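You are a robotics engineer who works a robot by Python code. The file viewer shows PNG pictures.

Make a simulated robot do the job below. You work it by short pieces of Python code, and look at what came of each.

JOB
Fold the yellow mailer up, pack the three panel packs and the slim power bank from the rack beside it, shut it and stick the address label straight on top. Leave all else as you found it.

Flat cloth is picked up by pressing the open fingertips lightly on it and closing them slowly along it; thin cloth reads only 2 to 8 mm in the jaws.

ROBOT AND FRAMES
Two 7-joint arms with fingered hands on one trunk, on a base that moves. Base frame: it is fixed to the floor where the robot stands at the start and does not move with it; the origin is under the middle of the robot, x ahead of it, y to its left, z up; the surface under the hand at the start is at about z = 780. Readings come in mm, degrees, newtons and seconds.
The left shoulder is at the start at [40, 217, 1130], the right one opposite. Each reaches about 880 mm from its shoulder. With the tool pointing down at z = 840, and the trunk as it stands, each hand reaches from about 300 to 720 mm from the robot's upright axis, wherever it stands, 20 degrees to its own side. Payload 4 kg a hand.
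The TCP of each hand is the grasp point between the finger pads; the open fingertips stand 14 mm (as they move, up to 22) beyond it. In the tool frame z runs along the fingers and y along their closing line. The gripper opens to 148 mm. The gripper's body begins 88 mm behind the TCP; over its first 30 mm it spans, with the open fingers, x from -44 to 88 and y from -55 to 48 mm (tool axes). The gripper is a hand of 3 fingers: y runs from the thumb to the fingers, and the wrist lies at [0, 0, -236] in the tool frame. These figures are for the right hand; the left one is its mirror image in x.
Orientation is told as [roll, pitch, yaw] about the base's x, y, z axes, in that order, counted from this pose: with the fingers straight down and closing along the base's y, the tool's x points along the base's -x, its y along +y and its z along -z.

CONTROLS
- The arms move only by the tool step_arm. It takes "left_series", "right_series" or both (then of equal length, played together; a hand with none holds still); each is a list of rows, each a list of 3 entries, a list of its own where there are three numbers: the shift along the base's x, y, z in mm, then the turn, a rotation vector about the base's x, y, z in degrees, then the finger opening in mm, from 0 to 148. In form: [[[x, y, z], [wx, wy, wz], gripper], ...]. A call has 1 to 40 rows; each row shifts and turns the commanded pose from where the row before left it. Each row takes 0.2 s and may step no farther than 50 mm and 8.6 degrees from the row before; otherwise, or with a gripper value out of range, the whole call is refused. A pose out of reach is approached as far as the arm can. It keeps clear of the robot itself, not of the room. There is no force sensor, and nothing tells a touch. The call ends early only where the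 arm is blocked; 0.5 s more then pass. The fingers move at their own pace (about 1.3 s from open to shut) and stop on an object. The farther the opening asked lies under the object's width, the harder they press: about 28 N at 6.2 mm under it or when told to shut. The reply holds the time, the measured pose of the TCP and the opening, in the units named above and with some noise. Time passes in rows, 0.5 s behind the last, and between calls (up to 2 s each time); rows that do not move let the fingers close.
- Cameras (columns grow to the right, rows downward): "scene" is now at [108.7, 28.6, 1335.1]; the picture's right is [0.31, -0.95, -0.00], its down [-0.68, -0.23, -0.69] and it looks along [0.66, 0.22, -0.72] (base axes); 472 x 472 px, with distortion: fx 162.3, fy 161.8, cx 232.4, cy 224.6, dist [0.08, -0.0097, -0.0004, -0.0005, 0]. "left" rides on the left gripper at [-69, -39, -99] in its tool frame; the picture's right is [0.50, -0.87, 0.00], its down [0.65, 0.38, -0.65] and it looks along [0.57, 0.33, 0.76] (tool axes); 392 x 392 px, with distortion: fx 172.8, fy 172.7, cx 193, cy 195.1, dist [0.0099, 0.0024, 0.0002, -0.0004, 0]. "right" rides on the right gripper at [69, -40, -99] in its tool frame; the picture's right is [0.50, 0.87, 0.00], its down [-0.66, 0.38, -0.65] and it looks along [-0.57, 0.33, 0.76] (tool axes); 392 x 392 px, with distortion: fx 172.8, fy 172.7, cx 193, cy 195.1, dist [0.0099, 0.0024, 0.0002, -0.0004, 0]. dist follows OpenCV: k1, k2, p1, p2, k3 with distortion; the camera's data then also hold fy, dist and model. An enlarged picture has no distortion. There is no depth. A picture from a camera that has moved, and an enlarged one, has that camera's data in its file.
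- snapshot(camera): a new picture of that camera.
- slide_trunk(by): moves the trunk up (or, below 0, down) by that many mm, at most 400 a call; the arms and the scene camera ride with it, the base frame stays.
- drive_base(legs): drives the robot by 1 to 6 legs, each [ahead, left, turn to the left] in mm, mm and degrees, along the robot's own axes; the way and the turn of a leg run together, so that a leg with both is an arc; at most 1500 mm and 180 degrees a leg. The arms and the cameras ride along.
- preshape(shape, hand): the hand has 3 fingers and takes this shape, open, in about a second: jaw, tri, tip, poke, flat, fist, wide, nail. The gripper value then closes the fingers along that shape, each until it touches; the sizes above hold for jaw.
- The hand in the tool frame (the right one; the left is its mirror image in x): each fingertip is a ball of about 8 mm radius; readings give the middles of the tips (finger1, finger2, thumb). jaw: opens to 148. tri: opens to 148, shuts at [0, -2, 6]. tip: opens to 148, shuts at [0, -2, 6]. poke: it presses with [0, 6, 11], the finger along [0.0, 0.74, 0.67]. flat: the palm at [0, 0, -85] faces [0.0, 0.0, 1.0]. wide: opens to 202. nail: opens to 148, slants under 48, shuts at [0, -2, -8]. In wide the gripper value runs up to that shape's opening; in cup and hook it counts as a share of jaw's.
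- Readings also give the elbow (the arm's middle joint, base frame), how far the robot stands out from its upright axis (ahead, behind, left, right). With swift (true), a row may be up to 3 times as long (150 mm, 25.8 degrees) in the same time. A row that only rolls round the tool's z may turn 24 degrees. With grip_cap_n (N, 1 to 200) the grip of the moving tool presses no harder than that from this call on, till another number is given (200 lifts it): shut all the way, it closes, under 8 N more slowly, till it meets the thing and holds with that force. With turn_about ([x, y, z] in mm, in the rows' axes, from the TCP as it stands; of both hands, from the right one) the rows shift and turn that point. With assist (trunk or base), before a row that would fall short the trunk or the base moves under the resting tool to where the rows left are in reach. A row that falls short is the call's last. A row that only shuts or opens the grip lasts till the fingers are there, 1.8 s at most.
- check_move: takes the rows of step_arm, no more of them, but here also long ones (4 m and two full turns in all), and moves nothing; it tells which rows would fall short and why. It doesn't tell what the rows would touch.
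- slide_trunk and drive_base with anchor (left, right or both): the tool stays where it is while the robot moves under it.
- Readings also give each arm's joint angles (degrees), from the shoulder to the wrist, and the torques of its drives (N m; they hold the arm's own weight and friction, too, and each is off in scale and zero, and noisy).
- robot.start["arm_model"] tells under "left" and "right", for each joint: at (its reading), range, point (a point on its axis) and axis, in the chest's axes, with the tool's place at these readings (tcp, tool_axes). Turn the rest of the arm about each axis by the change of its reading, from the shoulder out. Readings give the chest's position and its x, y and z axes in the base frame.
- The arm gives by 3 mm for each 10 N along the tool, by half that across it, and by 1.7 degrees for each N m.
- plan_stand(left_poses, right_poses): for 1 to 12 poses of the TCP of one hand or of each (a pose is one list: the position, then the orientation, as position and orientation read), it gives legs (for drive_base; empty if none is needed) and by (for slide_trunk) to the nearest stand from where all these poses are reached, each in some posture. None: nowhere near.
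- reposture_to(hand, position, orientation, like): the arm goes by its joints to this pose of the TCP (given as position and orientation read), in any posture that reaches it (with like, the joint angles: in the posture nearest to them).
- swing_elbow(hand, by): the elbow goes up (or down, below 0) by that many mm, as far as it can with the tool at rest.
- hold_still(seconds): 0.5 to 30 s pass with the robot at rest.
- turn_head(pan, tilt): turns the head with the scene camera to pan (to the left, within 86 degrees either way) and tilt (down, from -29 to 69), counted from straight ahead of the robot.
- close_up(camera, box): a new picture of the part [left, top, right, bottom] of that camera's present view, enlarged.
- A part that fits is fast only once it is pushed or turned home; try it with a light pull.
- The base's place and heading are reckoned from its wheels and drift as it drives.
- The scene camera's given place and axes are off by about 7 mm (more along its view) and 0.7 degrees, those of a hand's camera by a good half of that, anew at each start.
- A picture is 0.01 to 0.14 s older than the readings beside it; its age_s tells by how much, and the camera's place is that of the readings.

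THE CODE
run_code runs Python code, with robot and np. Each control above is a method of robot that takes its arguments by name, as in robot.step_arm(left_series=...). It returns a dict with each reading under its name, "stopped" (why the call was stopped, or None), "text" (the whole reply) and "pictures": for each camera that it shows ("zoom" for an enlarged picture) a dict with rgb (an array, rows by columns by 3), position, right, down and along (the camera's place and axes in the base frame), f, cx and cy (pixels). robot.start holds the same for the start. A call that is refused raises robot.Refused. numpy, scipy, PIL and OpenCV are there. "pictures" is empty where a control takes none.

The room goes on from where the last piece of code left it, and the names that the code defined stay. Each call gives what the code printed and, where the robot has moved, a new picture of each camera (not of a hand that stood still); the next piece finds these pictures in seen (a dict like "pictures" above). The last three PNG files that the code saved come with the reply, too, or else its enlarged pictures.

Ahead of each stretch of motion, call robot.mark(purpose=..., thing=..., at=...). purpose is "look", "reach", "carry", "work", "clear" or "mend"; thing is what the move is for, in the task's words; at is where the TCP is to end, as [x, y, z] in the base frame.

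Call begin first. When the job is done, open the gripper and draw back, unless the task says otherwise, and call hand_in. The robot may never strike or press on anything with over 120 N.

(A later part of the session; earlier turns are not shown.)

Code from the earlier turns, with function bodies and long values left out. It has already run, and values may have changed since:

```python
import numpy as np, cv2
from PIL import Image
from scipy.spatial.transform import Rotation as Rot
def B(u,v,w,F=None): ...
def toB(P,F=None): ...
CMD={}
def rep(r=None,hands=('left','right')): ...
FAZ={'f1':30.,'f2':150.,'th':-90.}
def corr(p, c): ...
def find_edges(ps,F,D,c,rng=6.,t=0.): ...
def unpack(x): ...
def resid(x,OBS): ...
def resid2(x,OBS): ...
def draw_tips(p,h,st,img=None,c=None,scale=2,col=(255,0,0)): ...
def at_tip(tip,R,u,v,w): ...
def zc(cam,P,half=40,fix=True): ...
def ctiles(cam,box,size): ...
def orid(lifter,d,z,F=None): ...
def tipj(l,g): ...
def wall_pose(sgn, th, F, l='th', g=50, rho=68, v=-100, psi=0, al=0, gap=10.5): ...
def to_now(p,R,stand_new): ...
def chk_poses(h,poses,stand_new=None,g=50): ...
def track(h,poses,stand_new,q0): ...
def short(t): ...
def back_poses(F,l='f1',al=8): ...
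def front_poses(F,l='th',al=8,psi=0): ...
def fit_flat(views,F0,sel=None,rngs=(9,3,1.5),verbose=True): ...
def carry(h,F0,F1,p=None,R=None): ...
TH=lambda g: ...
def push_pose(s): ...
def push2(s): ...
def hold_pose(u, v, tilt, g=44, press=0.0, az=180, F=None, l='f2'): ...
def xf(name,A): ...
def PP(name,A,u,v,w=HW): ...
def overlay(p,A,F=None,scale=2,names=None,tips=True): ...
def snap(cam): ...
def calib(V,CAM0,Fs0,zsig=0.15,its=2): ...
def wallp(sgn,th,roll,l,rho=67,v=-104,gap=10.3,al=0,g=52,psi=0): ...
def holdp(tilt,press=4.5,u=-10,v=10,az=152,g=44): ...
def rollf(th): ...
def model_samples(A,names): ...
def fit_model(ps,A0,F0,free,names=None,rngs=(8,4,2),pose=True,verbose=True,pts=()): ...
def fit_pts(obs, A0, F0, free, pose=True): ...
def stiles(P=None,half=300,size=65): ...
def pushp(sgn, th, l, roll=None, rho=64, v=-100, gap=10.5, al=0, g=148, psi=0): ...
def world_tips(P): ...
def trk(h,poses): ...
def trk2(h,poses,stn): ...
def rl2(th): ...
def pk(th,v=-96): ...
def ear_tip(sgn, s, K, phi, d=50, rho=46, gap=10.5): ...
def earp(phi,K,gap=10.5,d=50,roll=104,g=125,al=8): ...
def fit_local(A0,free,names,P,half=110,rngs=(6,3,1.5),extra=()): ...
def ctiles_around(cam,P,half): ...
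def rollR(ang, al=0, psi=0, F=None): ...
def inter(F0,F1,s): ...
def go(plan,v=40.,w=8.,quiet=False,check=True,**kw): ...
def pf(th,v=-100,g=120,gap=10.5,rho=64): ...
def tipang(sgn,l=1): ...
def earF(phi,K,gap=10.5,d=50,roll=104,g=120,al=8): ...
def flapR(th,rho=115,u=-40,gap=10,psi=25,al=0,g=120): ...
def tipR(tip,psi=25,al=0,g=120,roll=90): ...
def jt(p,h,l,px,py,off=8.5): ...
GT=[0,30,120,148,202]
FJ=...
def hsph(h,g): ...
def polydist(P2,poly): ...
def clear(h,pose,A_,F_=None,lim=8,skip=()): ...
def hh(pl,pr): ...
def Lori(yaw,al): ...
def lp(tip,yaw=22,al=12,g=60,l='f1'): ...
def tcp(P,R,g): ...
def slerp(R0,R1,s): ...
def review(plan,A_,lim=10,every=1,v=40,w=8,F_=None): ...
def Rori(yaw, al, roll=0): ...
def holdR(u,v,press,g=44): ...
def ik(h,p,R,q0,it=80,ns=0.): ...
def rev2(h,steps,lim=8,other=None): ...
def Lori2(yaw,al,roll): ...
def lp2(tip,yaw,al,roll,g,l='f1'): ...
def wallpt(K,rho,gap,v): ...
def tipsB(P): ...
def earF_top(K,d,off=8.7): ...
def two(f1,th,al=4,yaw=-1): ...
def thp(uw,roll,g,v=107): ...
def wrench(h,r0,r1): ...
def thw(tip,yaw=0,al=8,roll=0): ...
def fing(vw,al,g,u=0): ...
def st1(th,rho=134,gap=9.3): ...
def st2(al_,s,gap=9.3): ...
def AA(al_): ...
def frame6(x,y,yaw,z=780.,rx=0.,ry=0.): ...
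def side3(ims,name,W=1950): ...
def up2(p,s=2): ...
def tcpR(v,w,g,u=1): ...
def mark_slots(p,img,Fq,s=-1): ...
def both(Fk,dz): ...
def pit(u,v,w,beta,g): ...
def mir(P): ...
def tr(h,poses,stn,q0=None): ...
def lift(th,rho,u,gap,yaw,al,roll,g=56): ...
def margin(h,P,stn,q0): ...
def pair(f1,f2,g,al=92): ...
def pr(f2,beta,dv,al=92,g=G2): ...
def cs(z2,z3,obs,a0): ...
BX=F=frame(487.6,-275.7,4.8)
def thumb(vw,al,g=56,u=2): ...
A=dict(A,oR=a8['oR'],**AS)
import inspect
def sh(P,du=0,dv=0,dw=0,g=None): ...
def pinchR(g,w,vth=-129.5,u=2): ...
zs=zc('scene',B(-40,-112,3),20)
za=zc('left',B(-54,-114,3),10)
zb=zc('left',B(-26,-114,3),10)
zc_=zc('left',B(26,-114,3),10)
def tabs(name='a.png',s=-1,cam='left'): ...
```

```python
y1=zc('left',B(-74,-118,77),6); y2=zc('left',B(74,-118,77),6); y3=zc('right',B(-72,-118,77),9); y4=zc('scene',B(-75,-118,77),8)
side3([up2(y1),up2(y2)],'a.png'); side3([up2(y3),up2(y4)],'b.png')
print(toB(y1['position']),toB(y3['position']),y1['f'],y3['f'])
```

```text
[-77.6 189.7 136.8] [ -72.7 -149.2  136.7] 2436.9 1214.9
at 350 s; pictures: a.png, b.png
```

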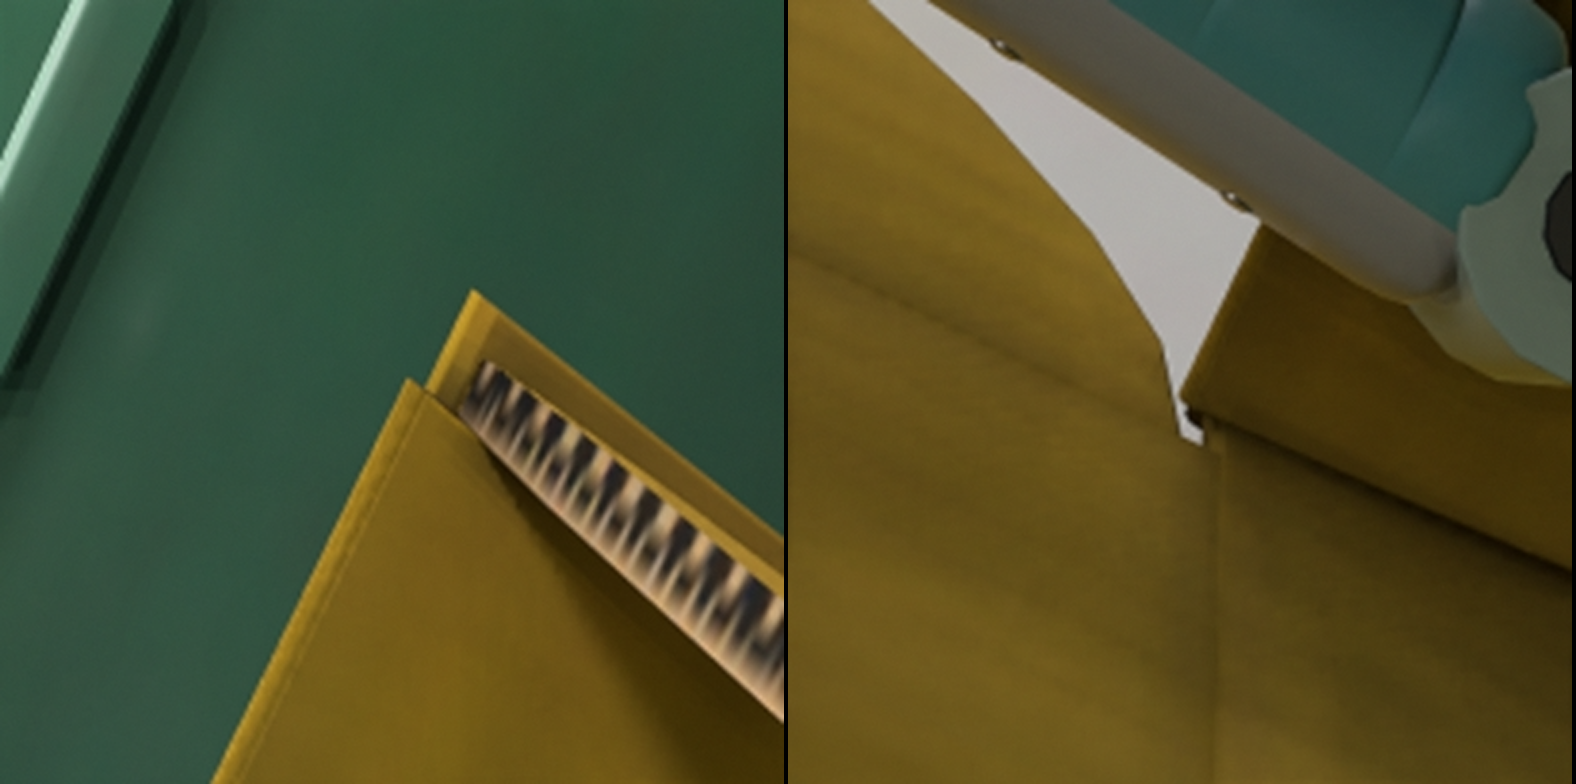

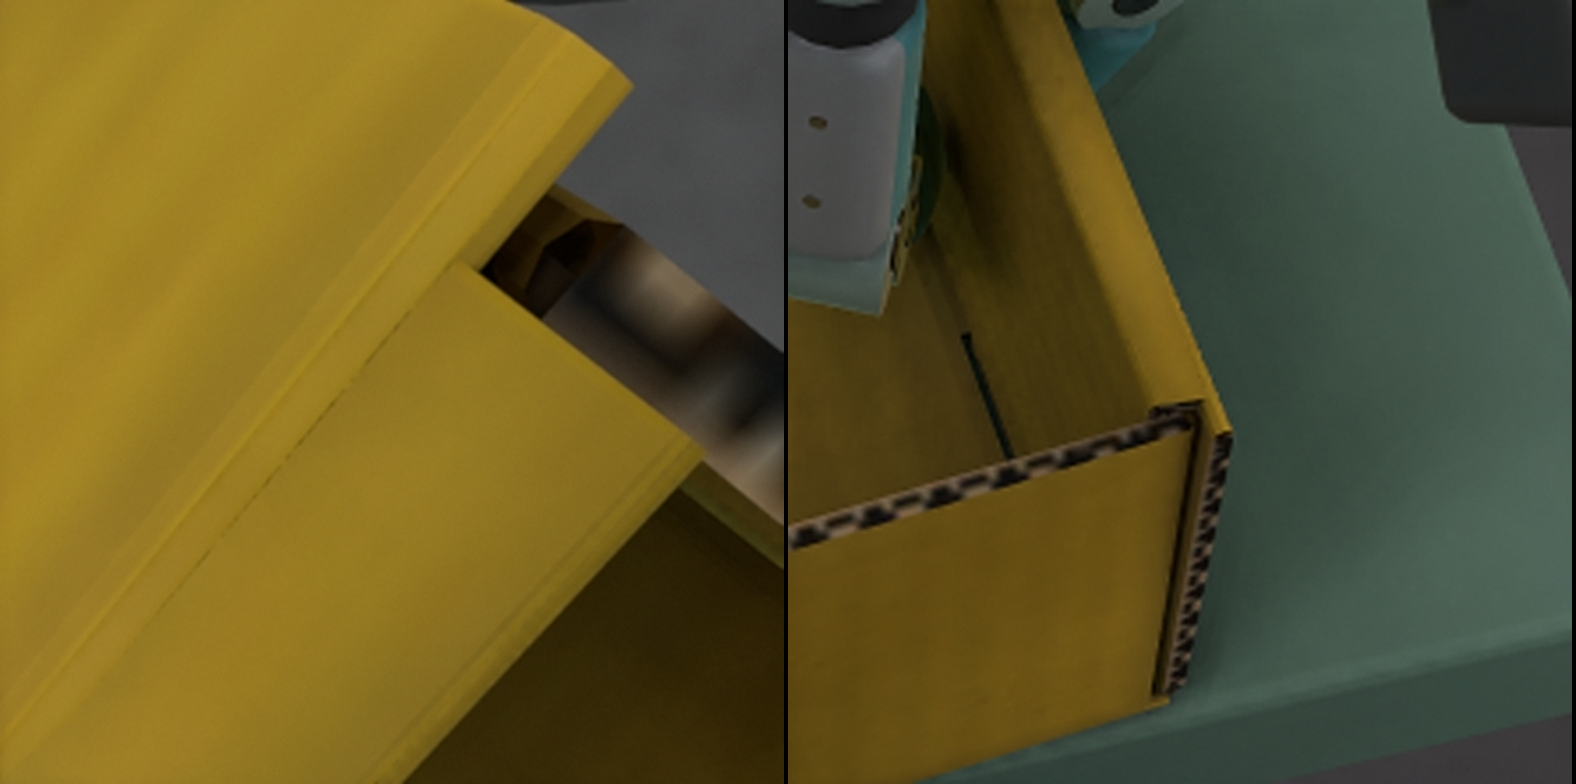

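```python
robot.mark(purpose='clear',thing='front and back wall of the yellow mailer',at=CMD['left'][0].tolist())
go([{'left':(None,None,202.),'n':2}])
zs2=tabs()
y1=zc('left',B(-74,-118,77),6); y2=zc('left',B(74,-118,77),6); y3=zc('right',B(-72,-118,77),9)
side3([up2(y1),up2(y2),up2(y3)],'b.png')
```

```text
t 351.2 stopped: None | base [103.5, -272.4, -0.3] chest z 1131.2
  left box [ 1.3 96.7 84.5] err [1.7 1.  1.2] rot err [-0.3 -0.2  0.3] gap 200.3 wide q [ 35.  63. -67. 116. -34.  35. 126.]
     tips(box) [[1.4, 94.4, 194.7], [93.4, 117.2, 33.3], [-93.7, 114.4, 32.4]]
  right box [   2.7 -111.    30. ] err [ 0.7 -0.5  4. ] rot err [-0.2 -0.2 -0.2] gap 20.1 jaw q [  76.   32.  -89.  121. -140.  111.  138.]
     tips(box) [[-4.0, -106.3, 28.2], [9.5, -105.5, 27.9], [2.4, -128.0, 25.8]]
at 351 s; pictures: scene, left, a.png, b.png
```

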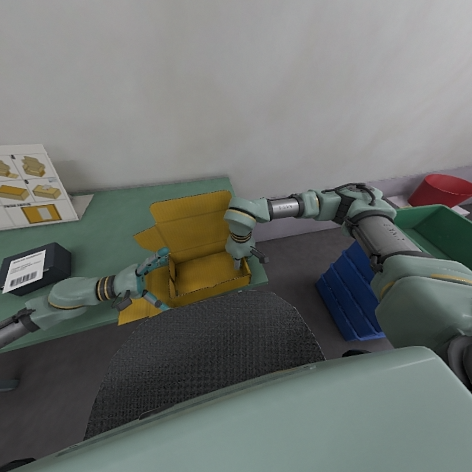

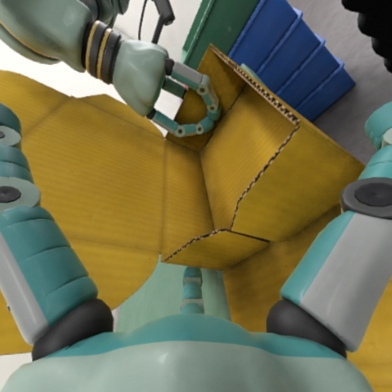

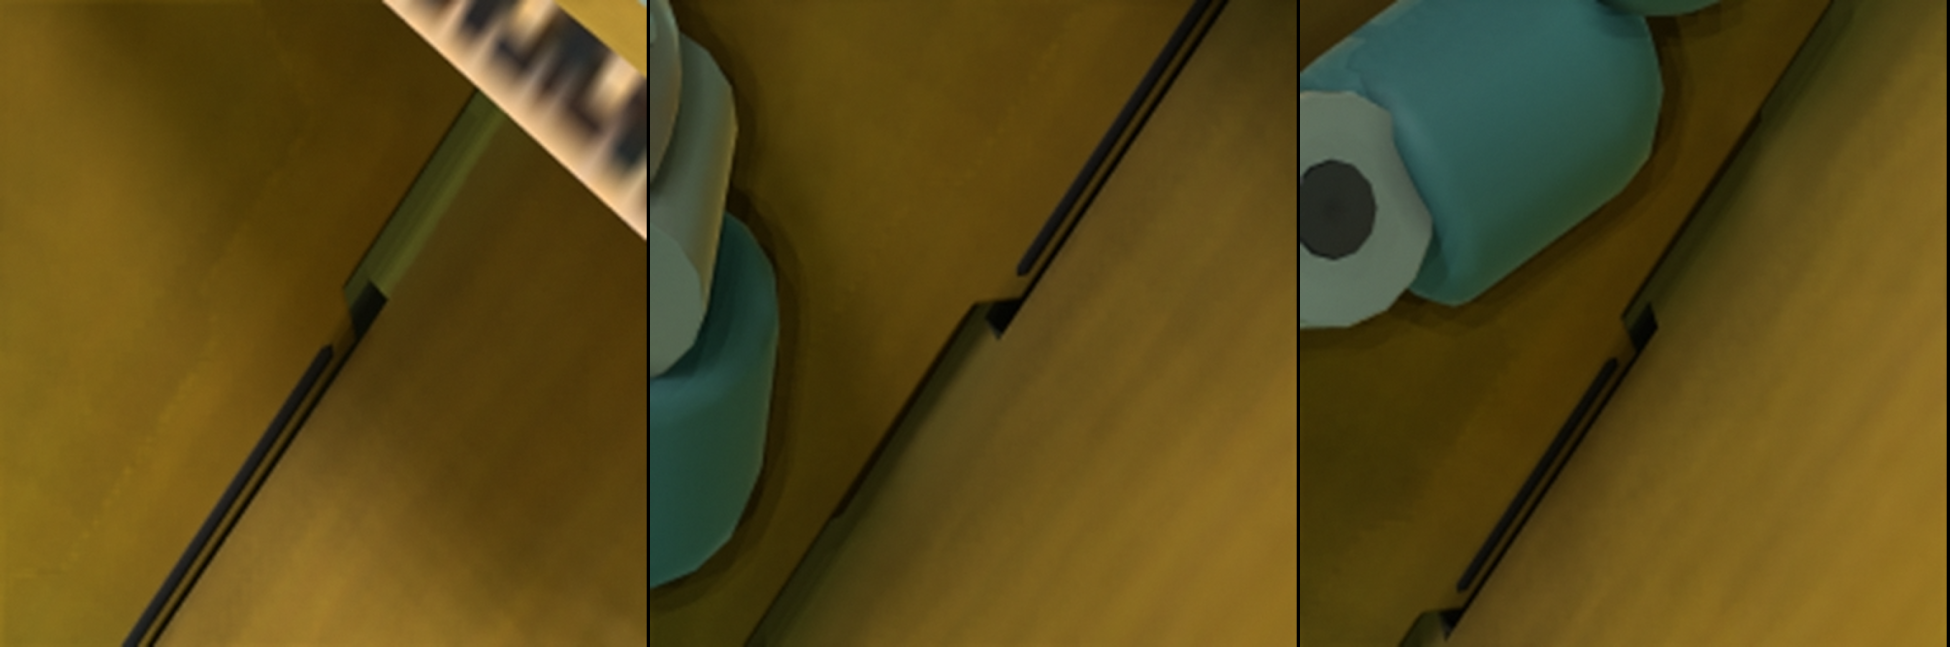

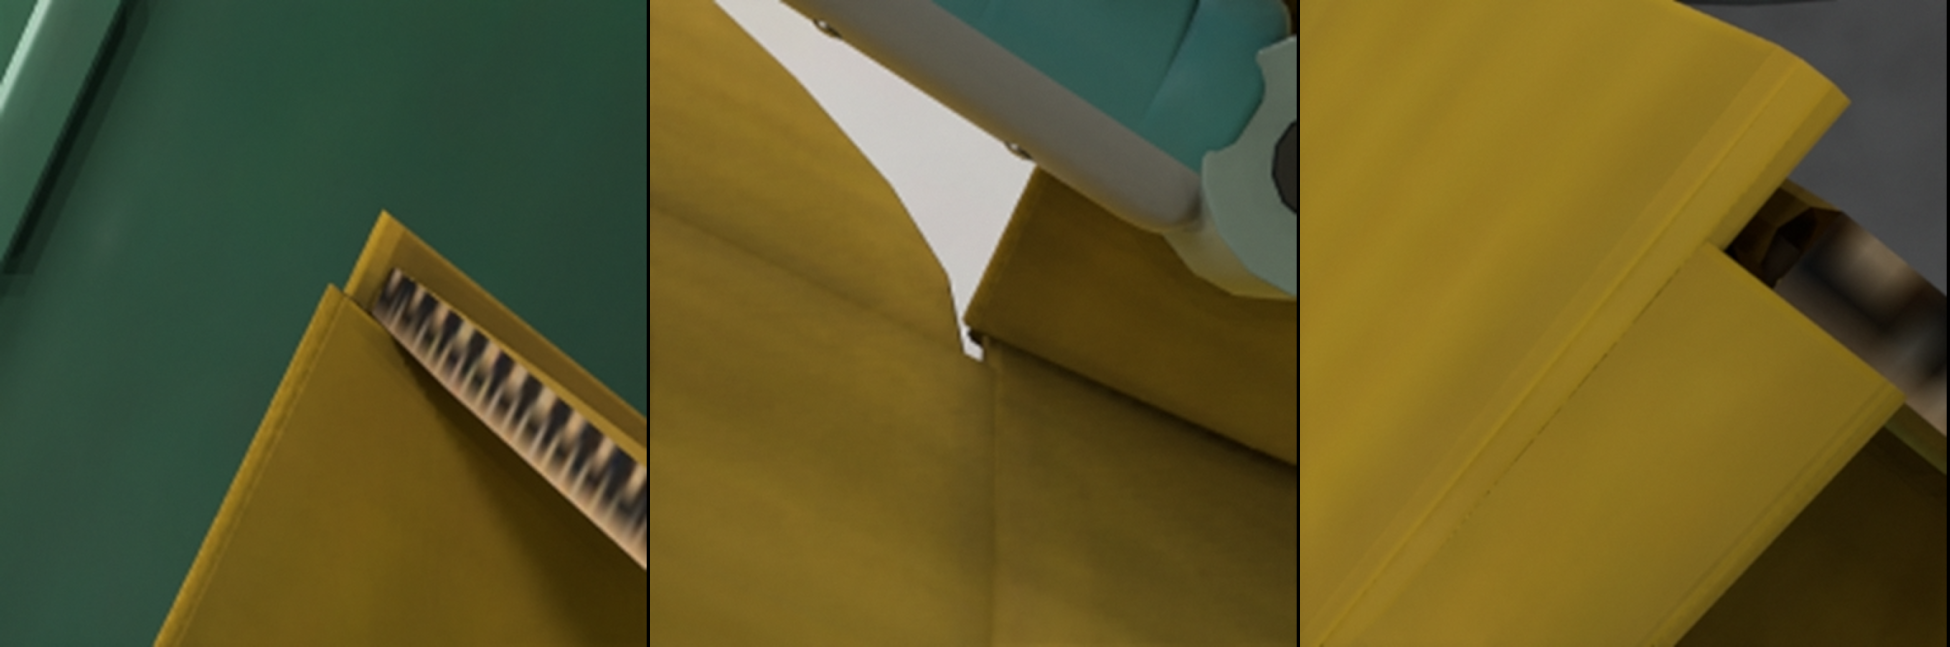

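```python
y3=zc('right',B(-74,-118,77),9)
Image.fromarray(up2(y3,4)).save('a.png')
y5=zc('right',B(74,-118,77),20); y6=zc('scene',B(74,-118,77),10)
side3([up2(y5),up2(y6)],'b.png')
Af,Ff=fit_model([stiles(half=330),ctiles('left',[60,20,380,330],80)],dict(A,oR=90,sR=68,iR=112),BX,['F','K','lid'],names=['base','F','K','lid','tuck','dL','dR','oL','iL','eFL','eKL'])
```

```text
fit {'F': 91.6, 'K': 91.0, 'lid': -0.3} [ 487.1 -273.8  780. ] 4.4 n {'base': 18, 'F': 31, 'K': 8, 'lid': 5, 'tuck': 27, 'dL': 18, 'dR': 17, 'oL': 13, 'iL': 11, 'eFL': 10, 'eKL': 10} med 0.44
at 351 s; pictures: a.png, b.png
```

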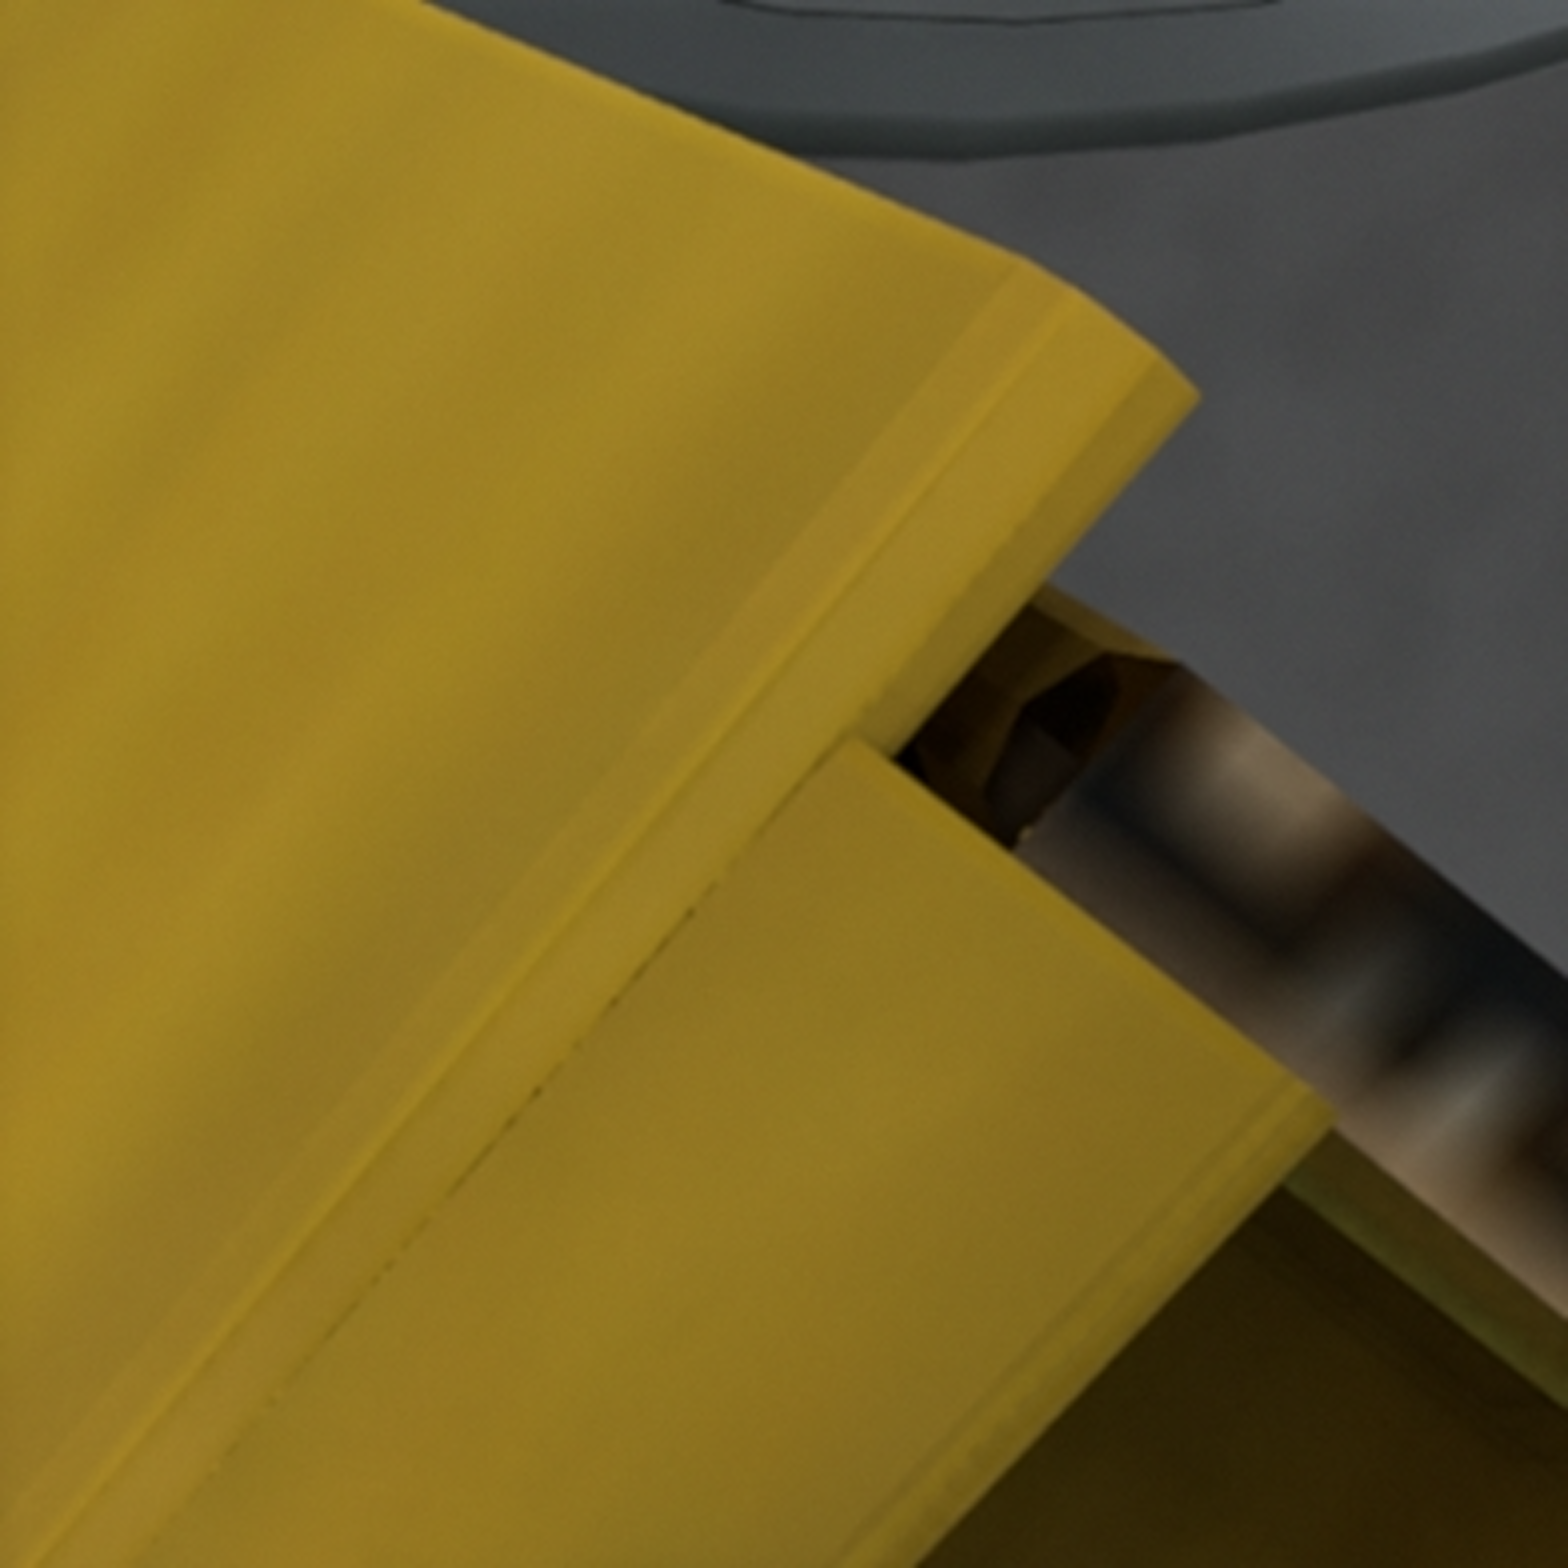

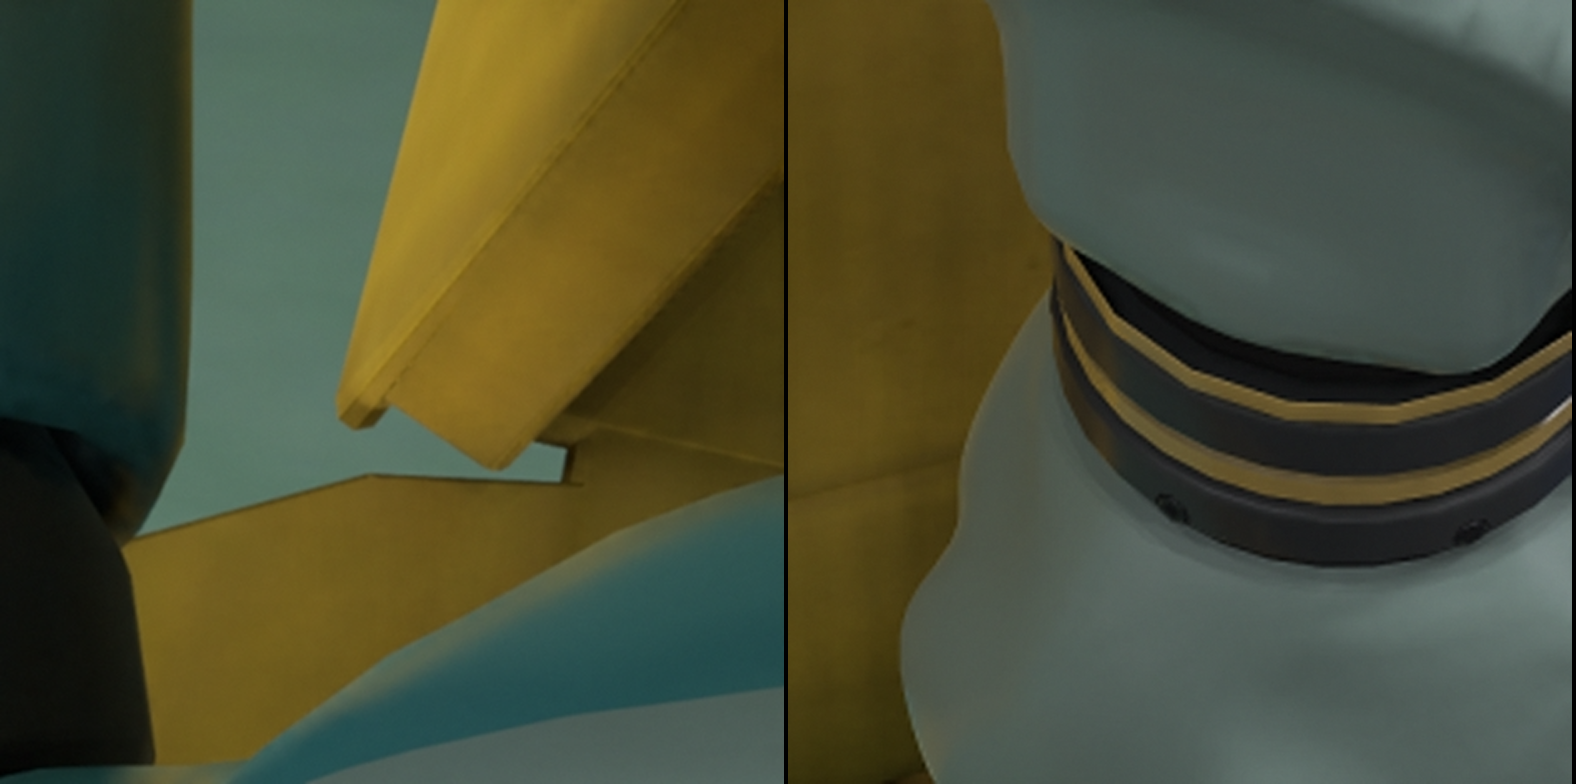

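```python
BX=F=Ff
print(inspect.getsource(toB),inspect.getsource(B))
A.update(F=91.3,K=91,oR=91,sR=67,iR=113,lid=0)
def tipW(l,g):
    a=np.radians(FAZ[l]); r,z=[np.interp(g,GT,FJ[:,2,k]) for k in (0,1)]; return np.array([r*np.cos(a),r*np.sin(a),z])
def stopL(v,w,g,u=0):
    R=Lori2(0,8,0); mid=(tipW('f1',g)+tipW('f2',g))/2; return (B(u,v,w)-R@mid,R,float(g))
P0=stopL(129,48,153)
print(toB(P0[0]),toB(CMD['left'][0]))
print(np.degrees(Rot.from_matrix(P0[1]@CMD['left'][1].T).as_rotvec()))
rev2('left',[((P0[0],P0[1],202.),{}),((P0[0],P0[1],180.),{}),(P0,{})])
rep()
```

```text
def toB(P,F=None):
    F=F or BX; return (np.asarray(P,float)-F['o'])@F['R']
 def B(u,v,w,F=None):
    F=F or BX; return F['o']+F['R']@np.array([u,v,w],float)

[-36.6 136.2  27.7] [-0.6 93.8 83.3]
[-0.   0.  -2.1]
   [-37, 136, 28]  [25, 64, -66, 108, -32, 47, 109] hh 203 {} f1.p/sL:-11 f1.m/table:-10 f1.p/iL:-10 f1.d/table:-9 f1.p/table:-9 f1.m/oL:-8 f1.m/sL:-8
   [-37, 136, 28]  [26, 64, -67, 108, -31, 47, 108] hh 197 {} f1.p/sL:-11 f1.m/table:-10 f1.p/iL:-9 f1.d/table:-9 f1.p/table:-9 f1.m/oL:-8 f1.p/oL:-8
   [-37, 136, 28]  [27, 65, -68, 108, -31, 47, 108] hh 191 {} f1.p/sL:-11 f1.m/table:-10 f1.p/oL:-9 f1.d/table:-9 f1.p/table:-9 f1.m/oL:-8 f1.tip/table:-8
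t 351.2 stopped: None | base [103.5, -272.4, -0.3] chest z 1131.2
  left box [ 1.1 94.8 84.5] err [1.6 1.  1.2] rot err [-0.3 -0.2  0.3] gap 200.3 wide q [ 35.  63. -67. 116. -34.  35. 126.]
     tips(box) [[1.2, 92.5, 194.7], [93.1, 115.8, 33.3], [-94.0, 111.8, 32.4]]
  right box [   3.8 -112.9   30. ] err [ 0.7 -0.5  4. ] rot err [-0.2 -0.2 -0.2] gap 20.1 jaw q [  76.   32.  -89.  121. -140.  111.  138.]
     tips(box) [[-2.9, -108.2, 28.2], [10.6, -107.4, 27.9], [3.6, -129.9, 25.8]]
at 351 s; pictures: none, as the robot has not moved
```

```python
def stopL(v,w,g,u=0):
    R=Lori2(0,8,0); mid=(tipW('f2',g)+tipW('th',g))/2; return (B(u,v,w)-R@mid,R,float(g))
P0=stopL(129,48,153,-1)
print(toB(P0[0]),toB(CMD['left'][0]),[np.round(toB(P0[0]+P0[1]@tipW(l,153))) for l in ('f1','f2','th')])
rev2('left',[((P0[0],P0[1],202.),{}),((P0[0],P0[1],180.),{}),((P0[0],P0[1],165.),{}),(P0,{})])
```

```text
[ 35.6 136.2  27.7] [-0.6 93.8 83.3] [array([109., 138., -15.]), array([ 36., 120., 111.]), array([-38., 138., -15.])]
   [36, 136, 28]  [35, 58, -68, 95, -36, 56, 112] hh 202 {} th.p/sL:-11 f1.m/table:-10 th.m/table:-10 th.p/iL:-10 f1.d/table:-9 th.d/table:-9 th.p/table:-9
   [36, 136, 28]  [35, 58, -69, 95, -35, 56, 111] hh 196 {} th.p/sL:-11 f1.m/table:-10 th.m/table:-10 th.p/iL:-9 f1.d/table:-9 th.d/table:-9 th.p/table:-9
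   [36, 136, 28]  [36, 58, -70, 95, -34, 56, 111] hh 193 {} th.p/sL:-11 f1.m/table:-10 th.m/table:-10 f1.d/table:-9 th.d/table:-9 th.p/oL:-9 f1.p/table:-9
   [36, 136, 28]  [37, 58, -70, 95, -33, 55, 110] hh 190 {} th.p/sL:-11 f1.m/table:-10 th.m/table:-10 th.p/oL:-9 f1.d/table:-9 th.d/table:-9 th.p/table:-9
at 351 s; pictures: none, as the robot has not moved
```

```python
def stopL(v,w,g,u=0):
    R=Lori2(0,8,0); mid=(tipW('f1',g)+tipW('th',g))/2; return (B(u,v,w)-R@mid,R,float(g))
P0=stopL(129,48,153,-1)
print(toB(P0[0]),toB(CMD['left'][0]),[np.round(toB(P0[0]+P0[1]@tipW(l,153))) for l in ('f1','f2','th')])
rev2('left',[((P0[0],P0[1],202.),{}),((P0[0],P0[1],180.),{}),((P0[0],P0[1],165.),{}),(P0,{})])
```

```text
[ -1.  127.4  90.4] [-0.6 93.8 83.3] [array([ 72., 129.,  48.]), array([ -1., 111., 174.]), array([-74., 129.,  48.])]
   [-1, 127, 90]  [37, 66, -68, 112, -33, 45, 121] hh 193 {} 
   [-1, 127, 90]  [38, 66, -70, 112, -31, 45, 120] hh 189 {} 
   [-1, 127, 90]  [39, 66, -71, 112, -30, 45, 119] hh 187 {} f1.tip/K:6 f1.tip/eKL:6 th.tip/F:6 th.tip/eFL:6
   [-1, 127, 90]  [40, 66, -72, 112, -29, 44, 118] hh 183 {} th.tip/eFL:1 f1.tip/eKL:1 th.tip/F:2 f1.tip/K:2 th.d/eFL:7 f1.d/eKL:7 th.d/F:8
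at 351 s; pictures: none, as the robot has not moved
```

```python
robot.mark(purpose='mend',thing='brace the yellow mailer at its left corners',at=P0[0].tolist())
Pb=stopL(134,48,153,-1); Pc=stopL(127,48,153,-1)
go([{'left':(Pb[0],Pb[1],202.),'n':2},{'left':Pb,'n':3},{'left':Pc,'n':2}],quiet=True)
robot.mark(purpose='mend',thing='unload the spine of the right side wall',at=pinchR(66,38,-132)[0].tolist())
go([{'right':pinchR(66,38,-132),'n':5,'ramp':True}],grip_cap_n=10)
y1=zc('left',B(-74,-118,77),6); y2=zc('left',B(74,-118,77),6); y3=zc('right',B(-74,-118,77),9)
side3([up2(y1),up2(y2),up2(y3)],'b.png')
Af,Ff=fit_model([stiles(half=330),ctiles('left',[60,20,380,330],80)],dict(A),BX,['F','K','lid'],names=['base','F','K','lid','tuck','dL','dR','oL','iL','eFL','eKL'])
side3([up2(snap('scene')),up2(snap('left')),up2(snap('right'))],'a.png')
```

```text
t 356.0 stopped: None | base [103.5, -272.4, -0.3] chest z 1131.2
  left box [ -0.8 127.3  90.7] err [0.2 1.8 0.3] rot err [-0.5 -0.6  0.1] gap 153.4 wide q [ 35.  66. -66. 113. -33.  44. 121.]
     tips(box) [[-1.3, 110.8, 173.7], [72.4, 129.8, 49.3], [-72.6, 129.0, 48.0]]
  right box [  0.4 -90.1  45.2] err [-1.6  0.9  1.2] rot err [-0.1 -0.   0.2] gap 67.9 jaw q [  77.   28.  -88.  121. -139.  113.  140.]
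     tips(box) [[-33.1, -70.1, 38.7], [36.0, -69.6, 39.4], [-0.0, -133.5, 39.8]]
fit {'F': 91.6, 'K': 90.5, 'lid': 0.5} [ 487.7 -270.9  780. ] 4.4 n {'base': 7, 'F': 31, 'K': 7, 'lid': 3, 'tuck': 26, 'dL': 24, 'dR': 10, 'oL': 19, 'iL': 15, 'eFL': 9, 'eKL': 10} med 0.45
at 356 s; pictures: scene, right, left, b.png, a.png
```

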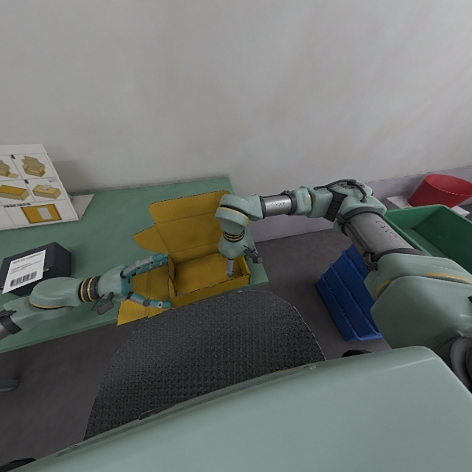

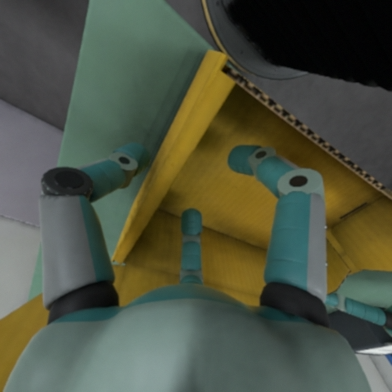

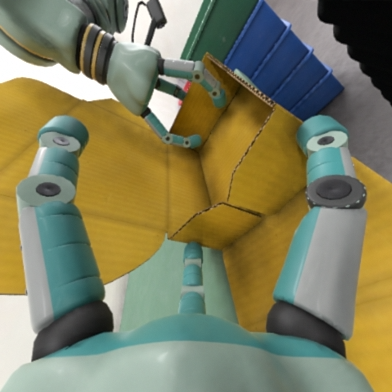

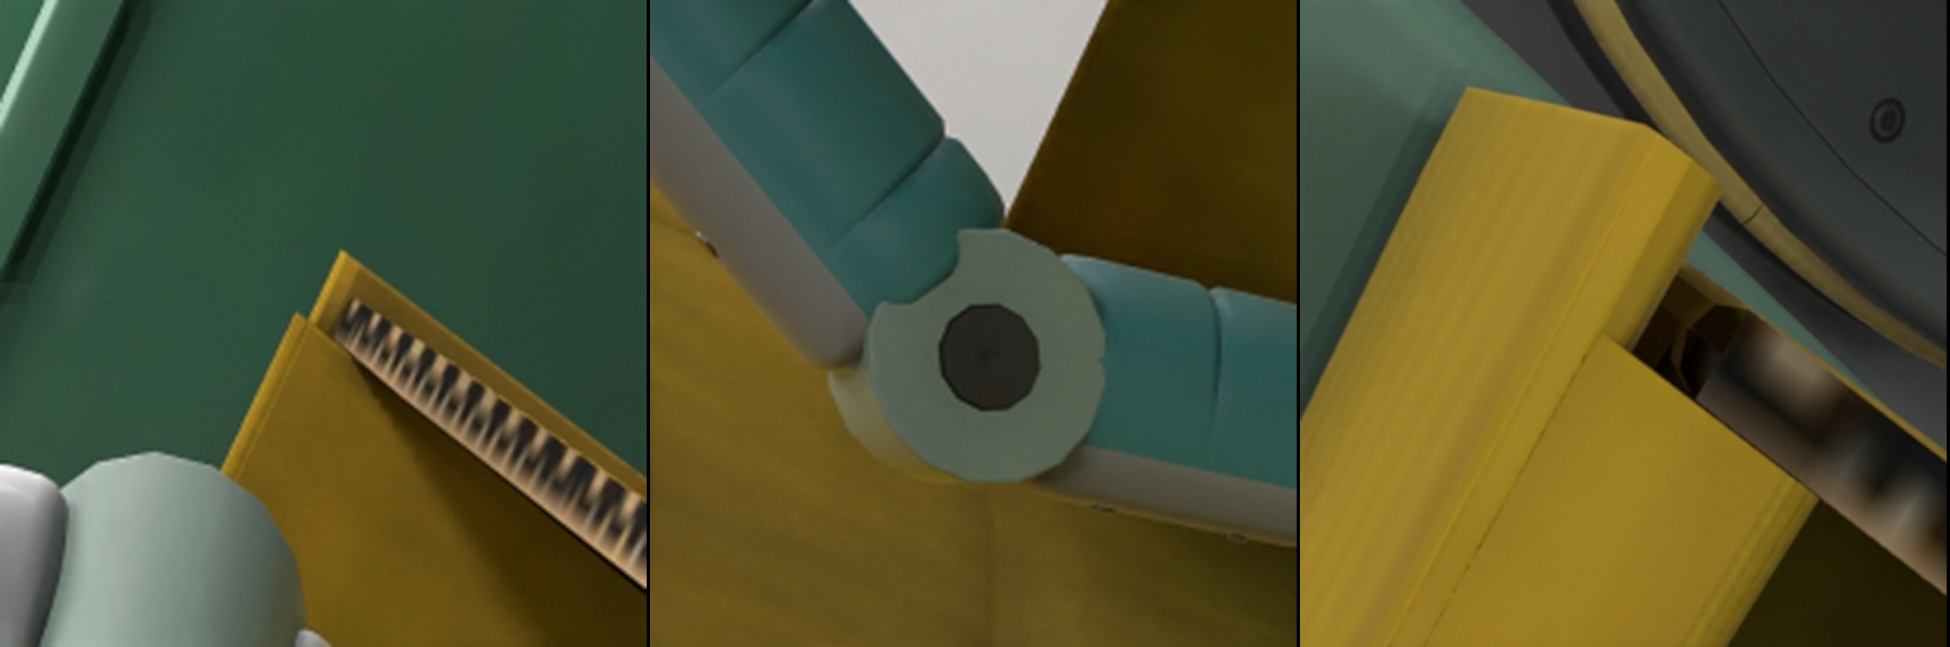

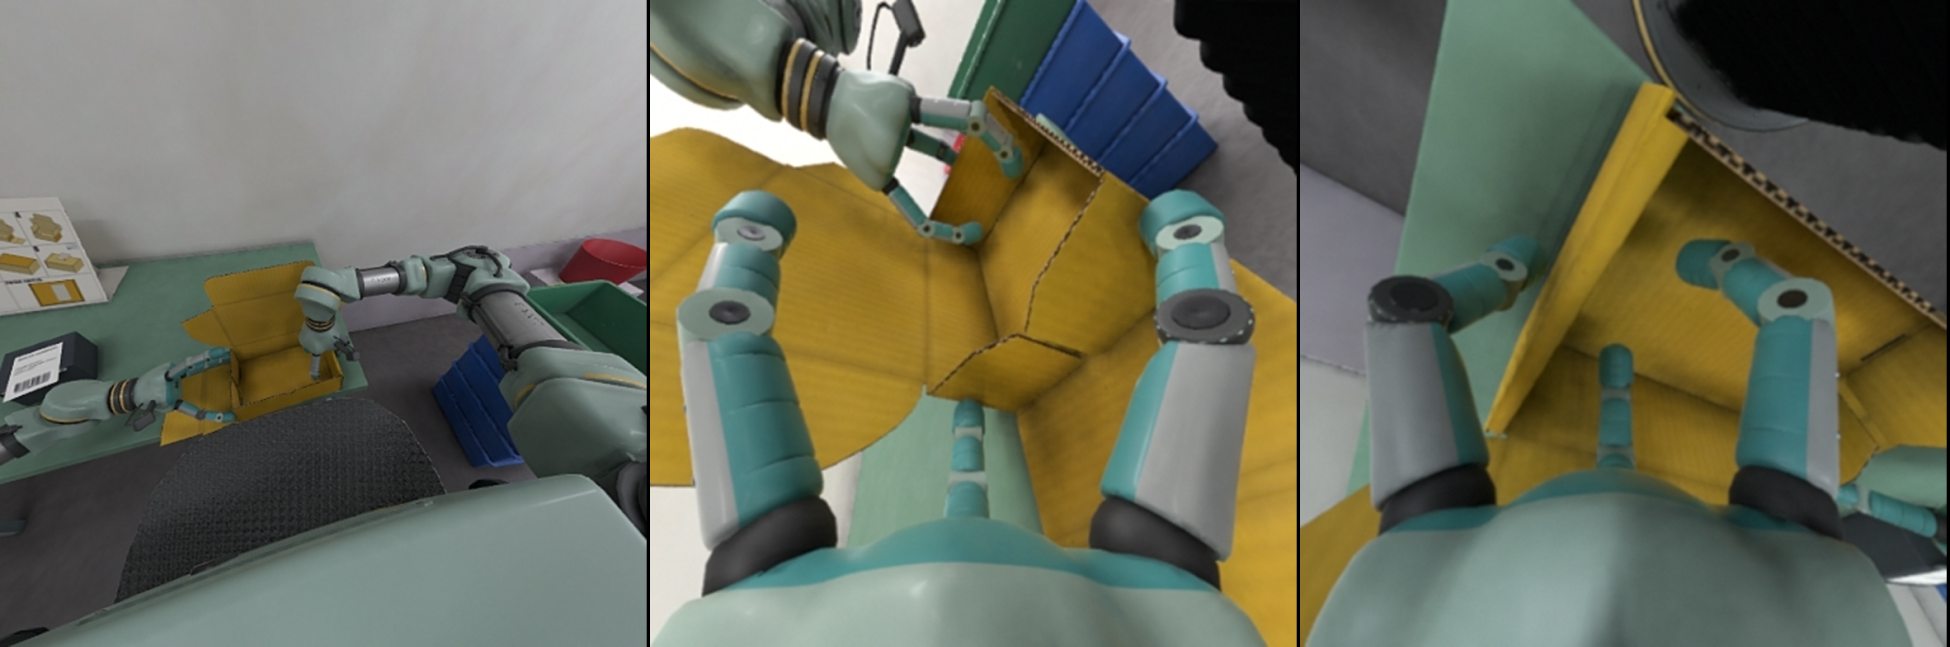

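```python
BX=F=Ff
zs3=tabs()
z1=zc('left',B(0,-110,30),80); z2=zc('right',B(-40,-114,3),30); z3=zc('scene',B(-50,-114,30),60)
side3([up2(z1),up2(z2),up2(z3)],'b.png')
```

```text
at 356 s; pictures: a.png, b.png
```

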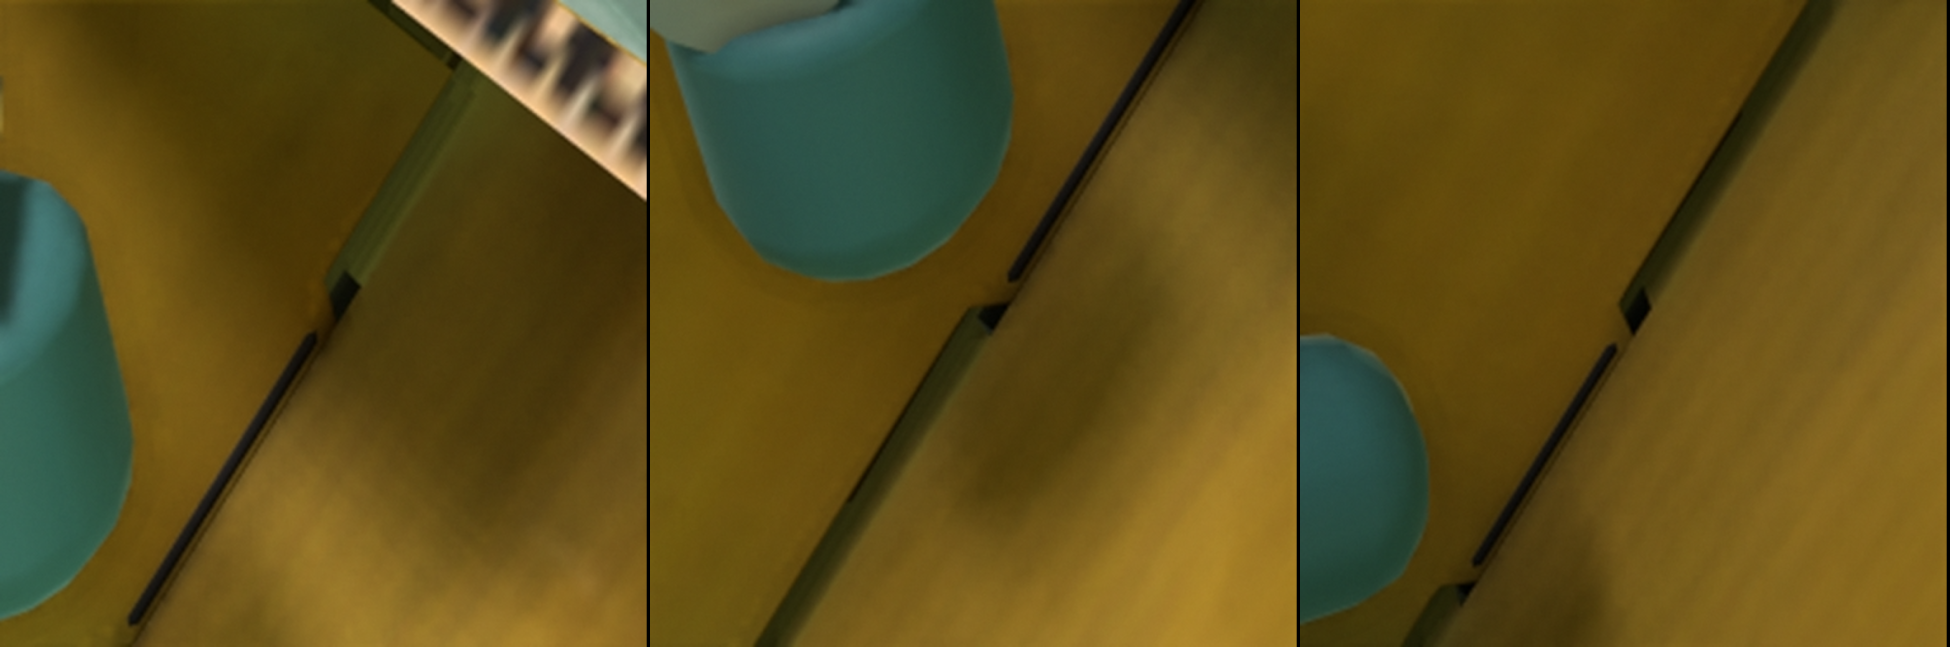

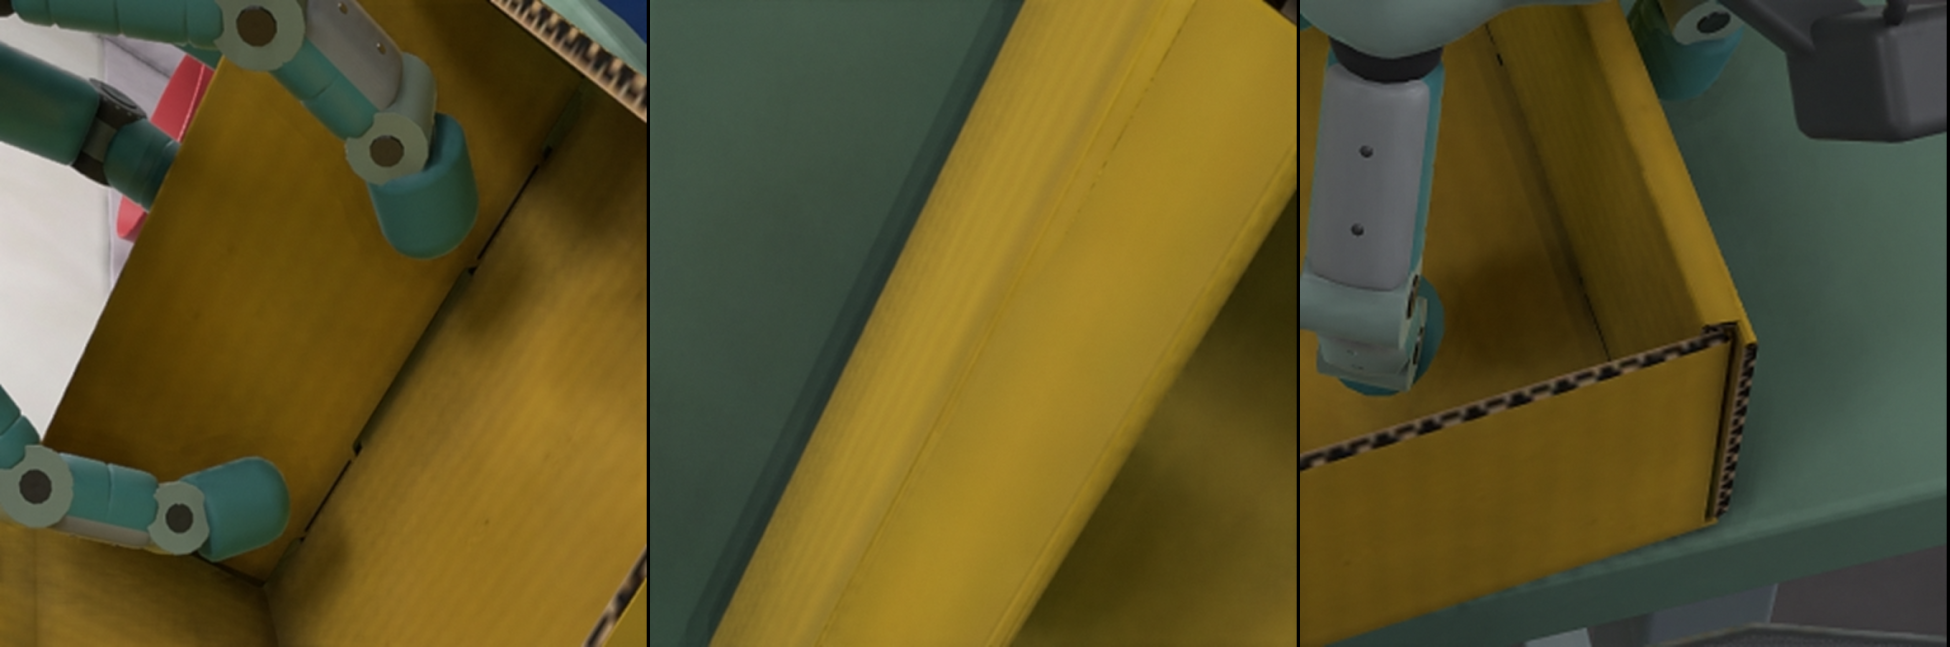

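```python
y3=zc('right',B(-74,-116,77),5)
y1=zc('left',B(-74,-118,77),6)
side3([up2(y3,3),up2(y1,3)],'a.png')
print(toB(y3['position']),toB(y1['position']))
```

```text
[ -75.3 -132.4  151.9] [-77.2 218.2 144.4]
at 356 s; pictures: a.png
```

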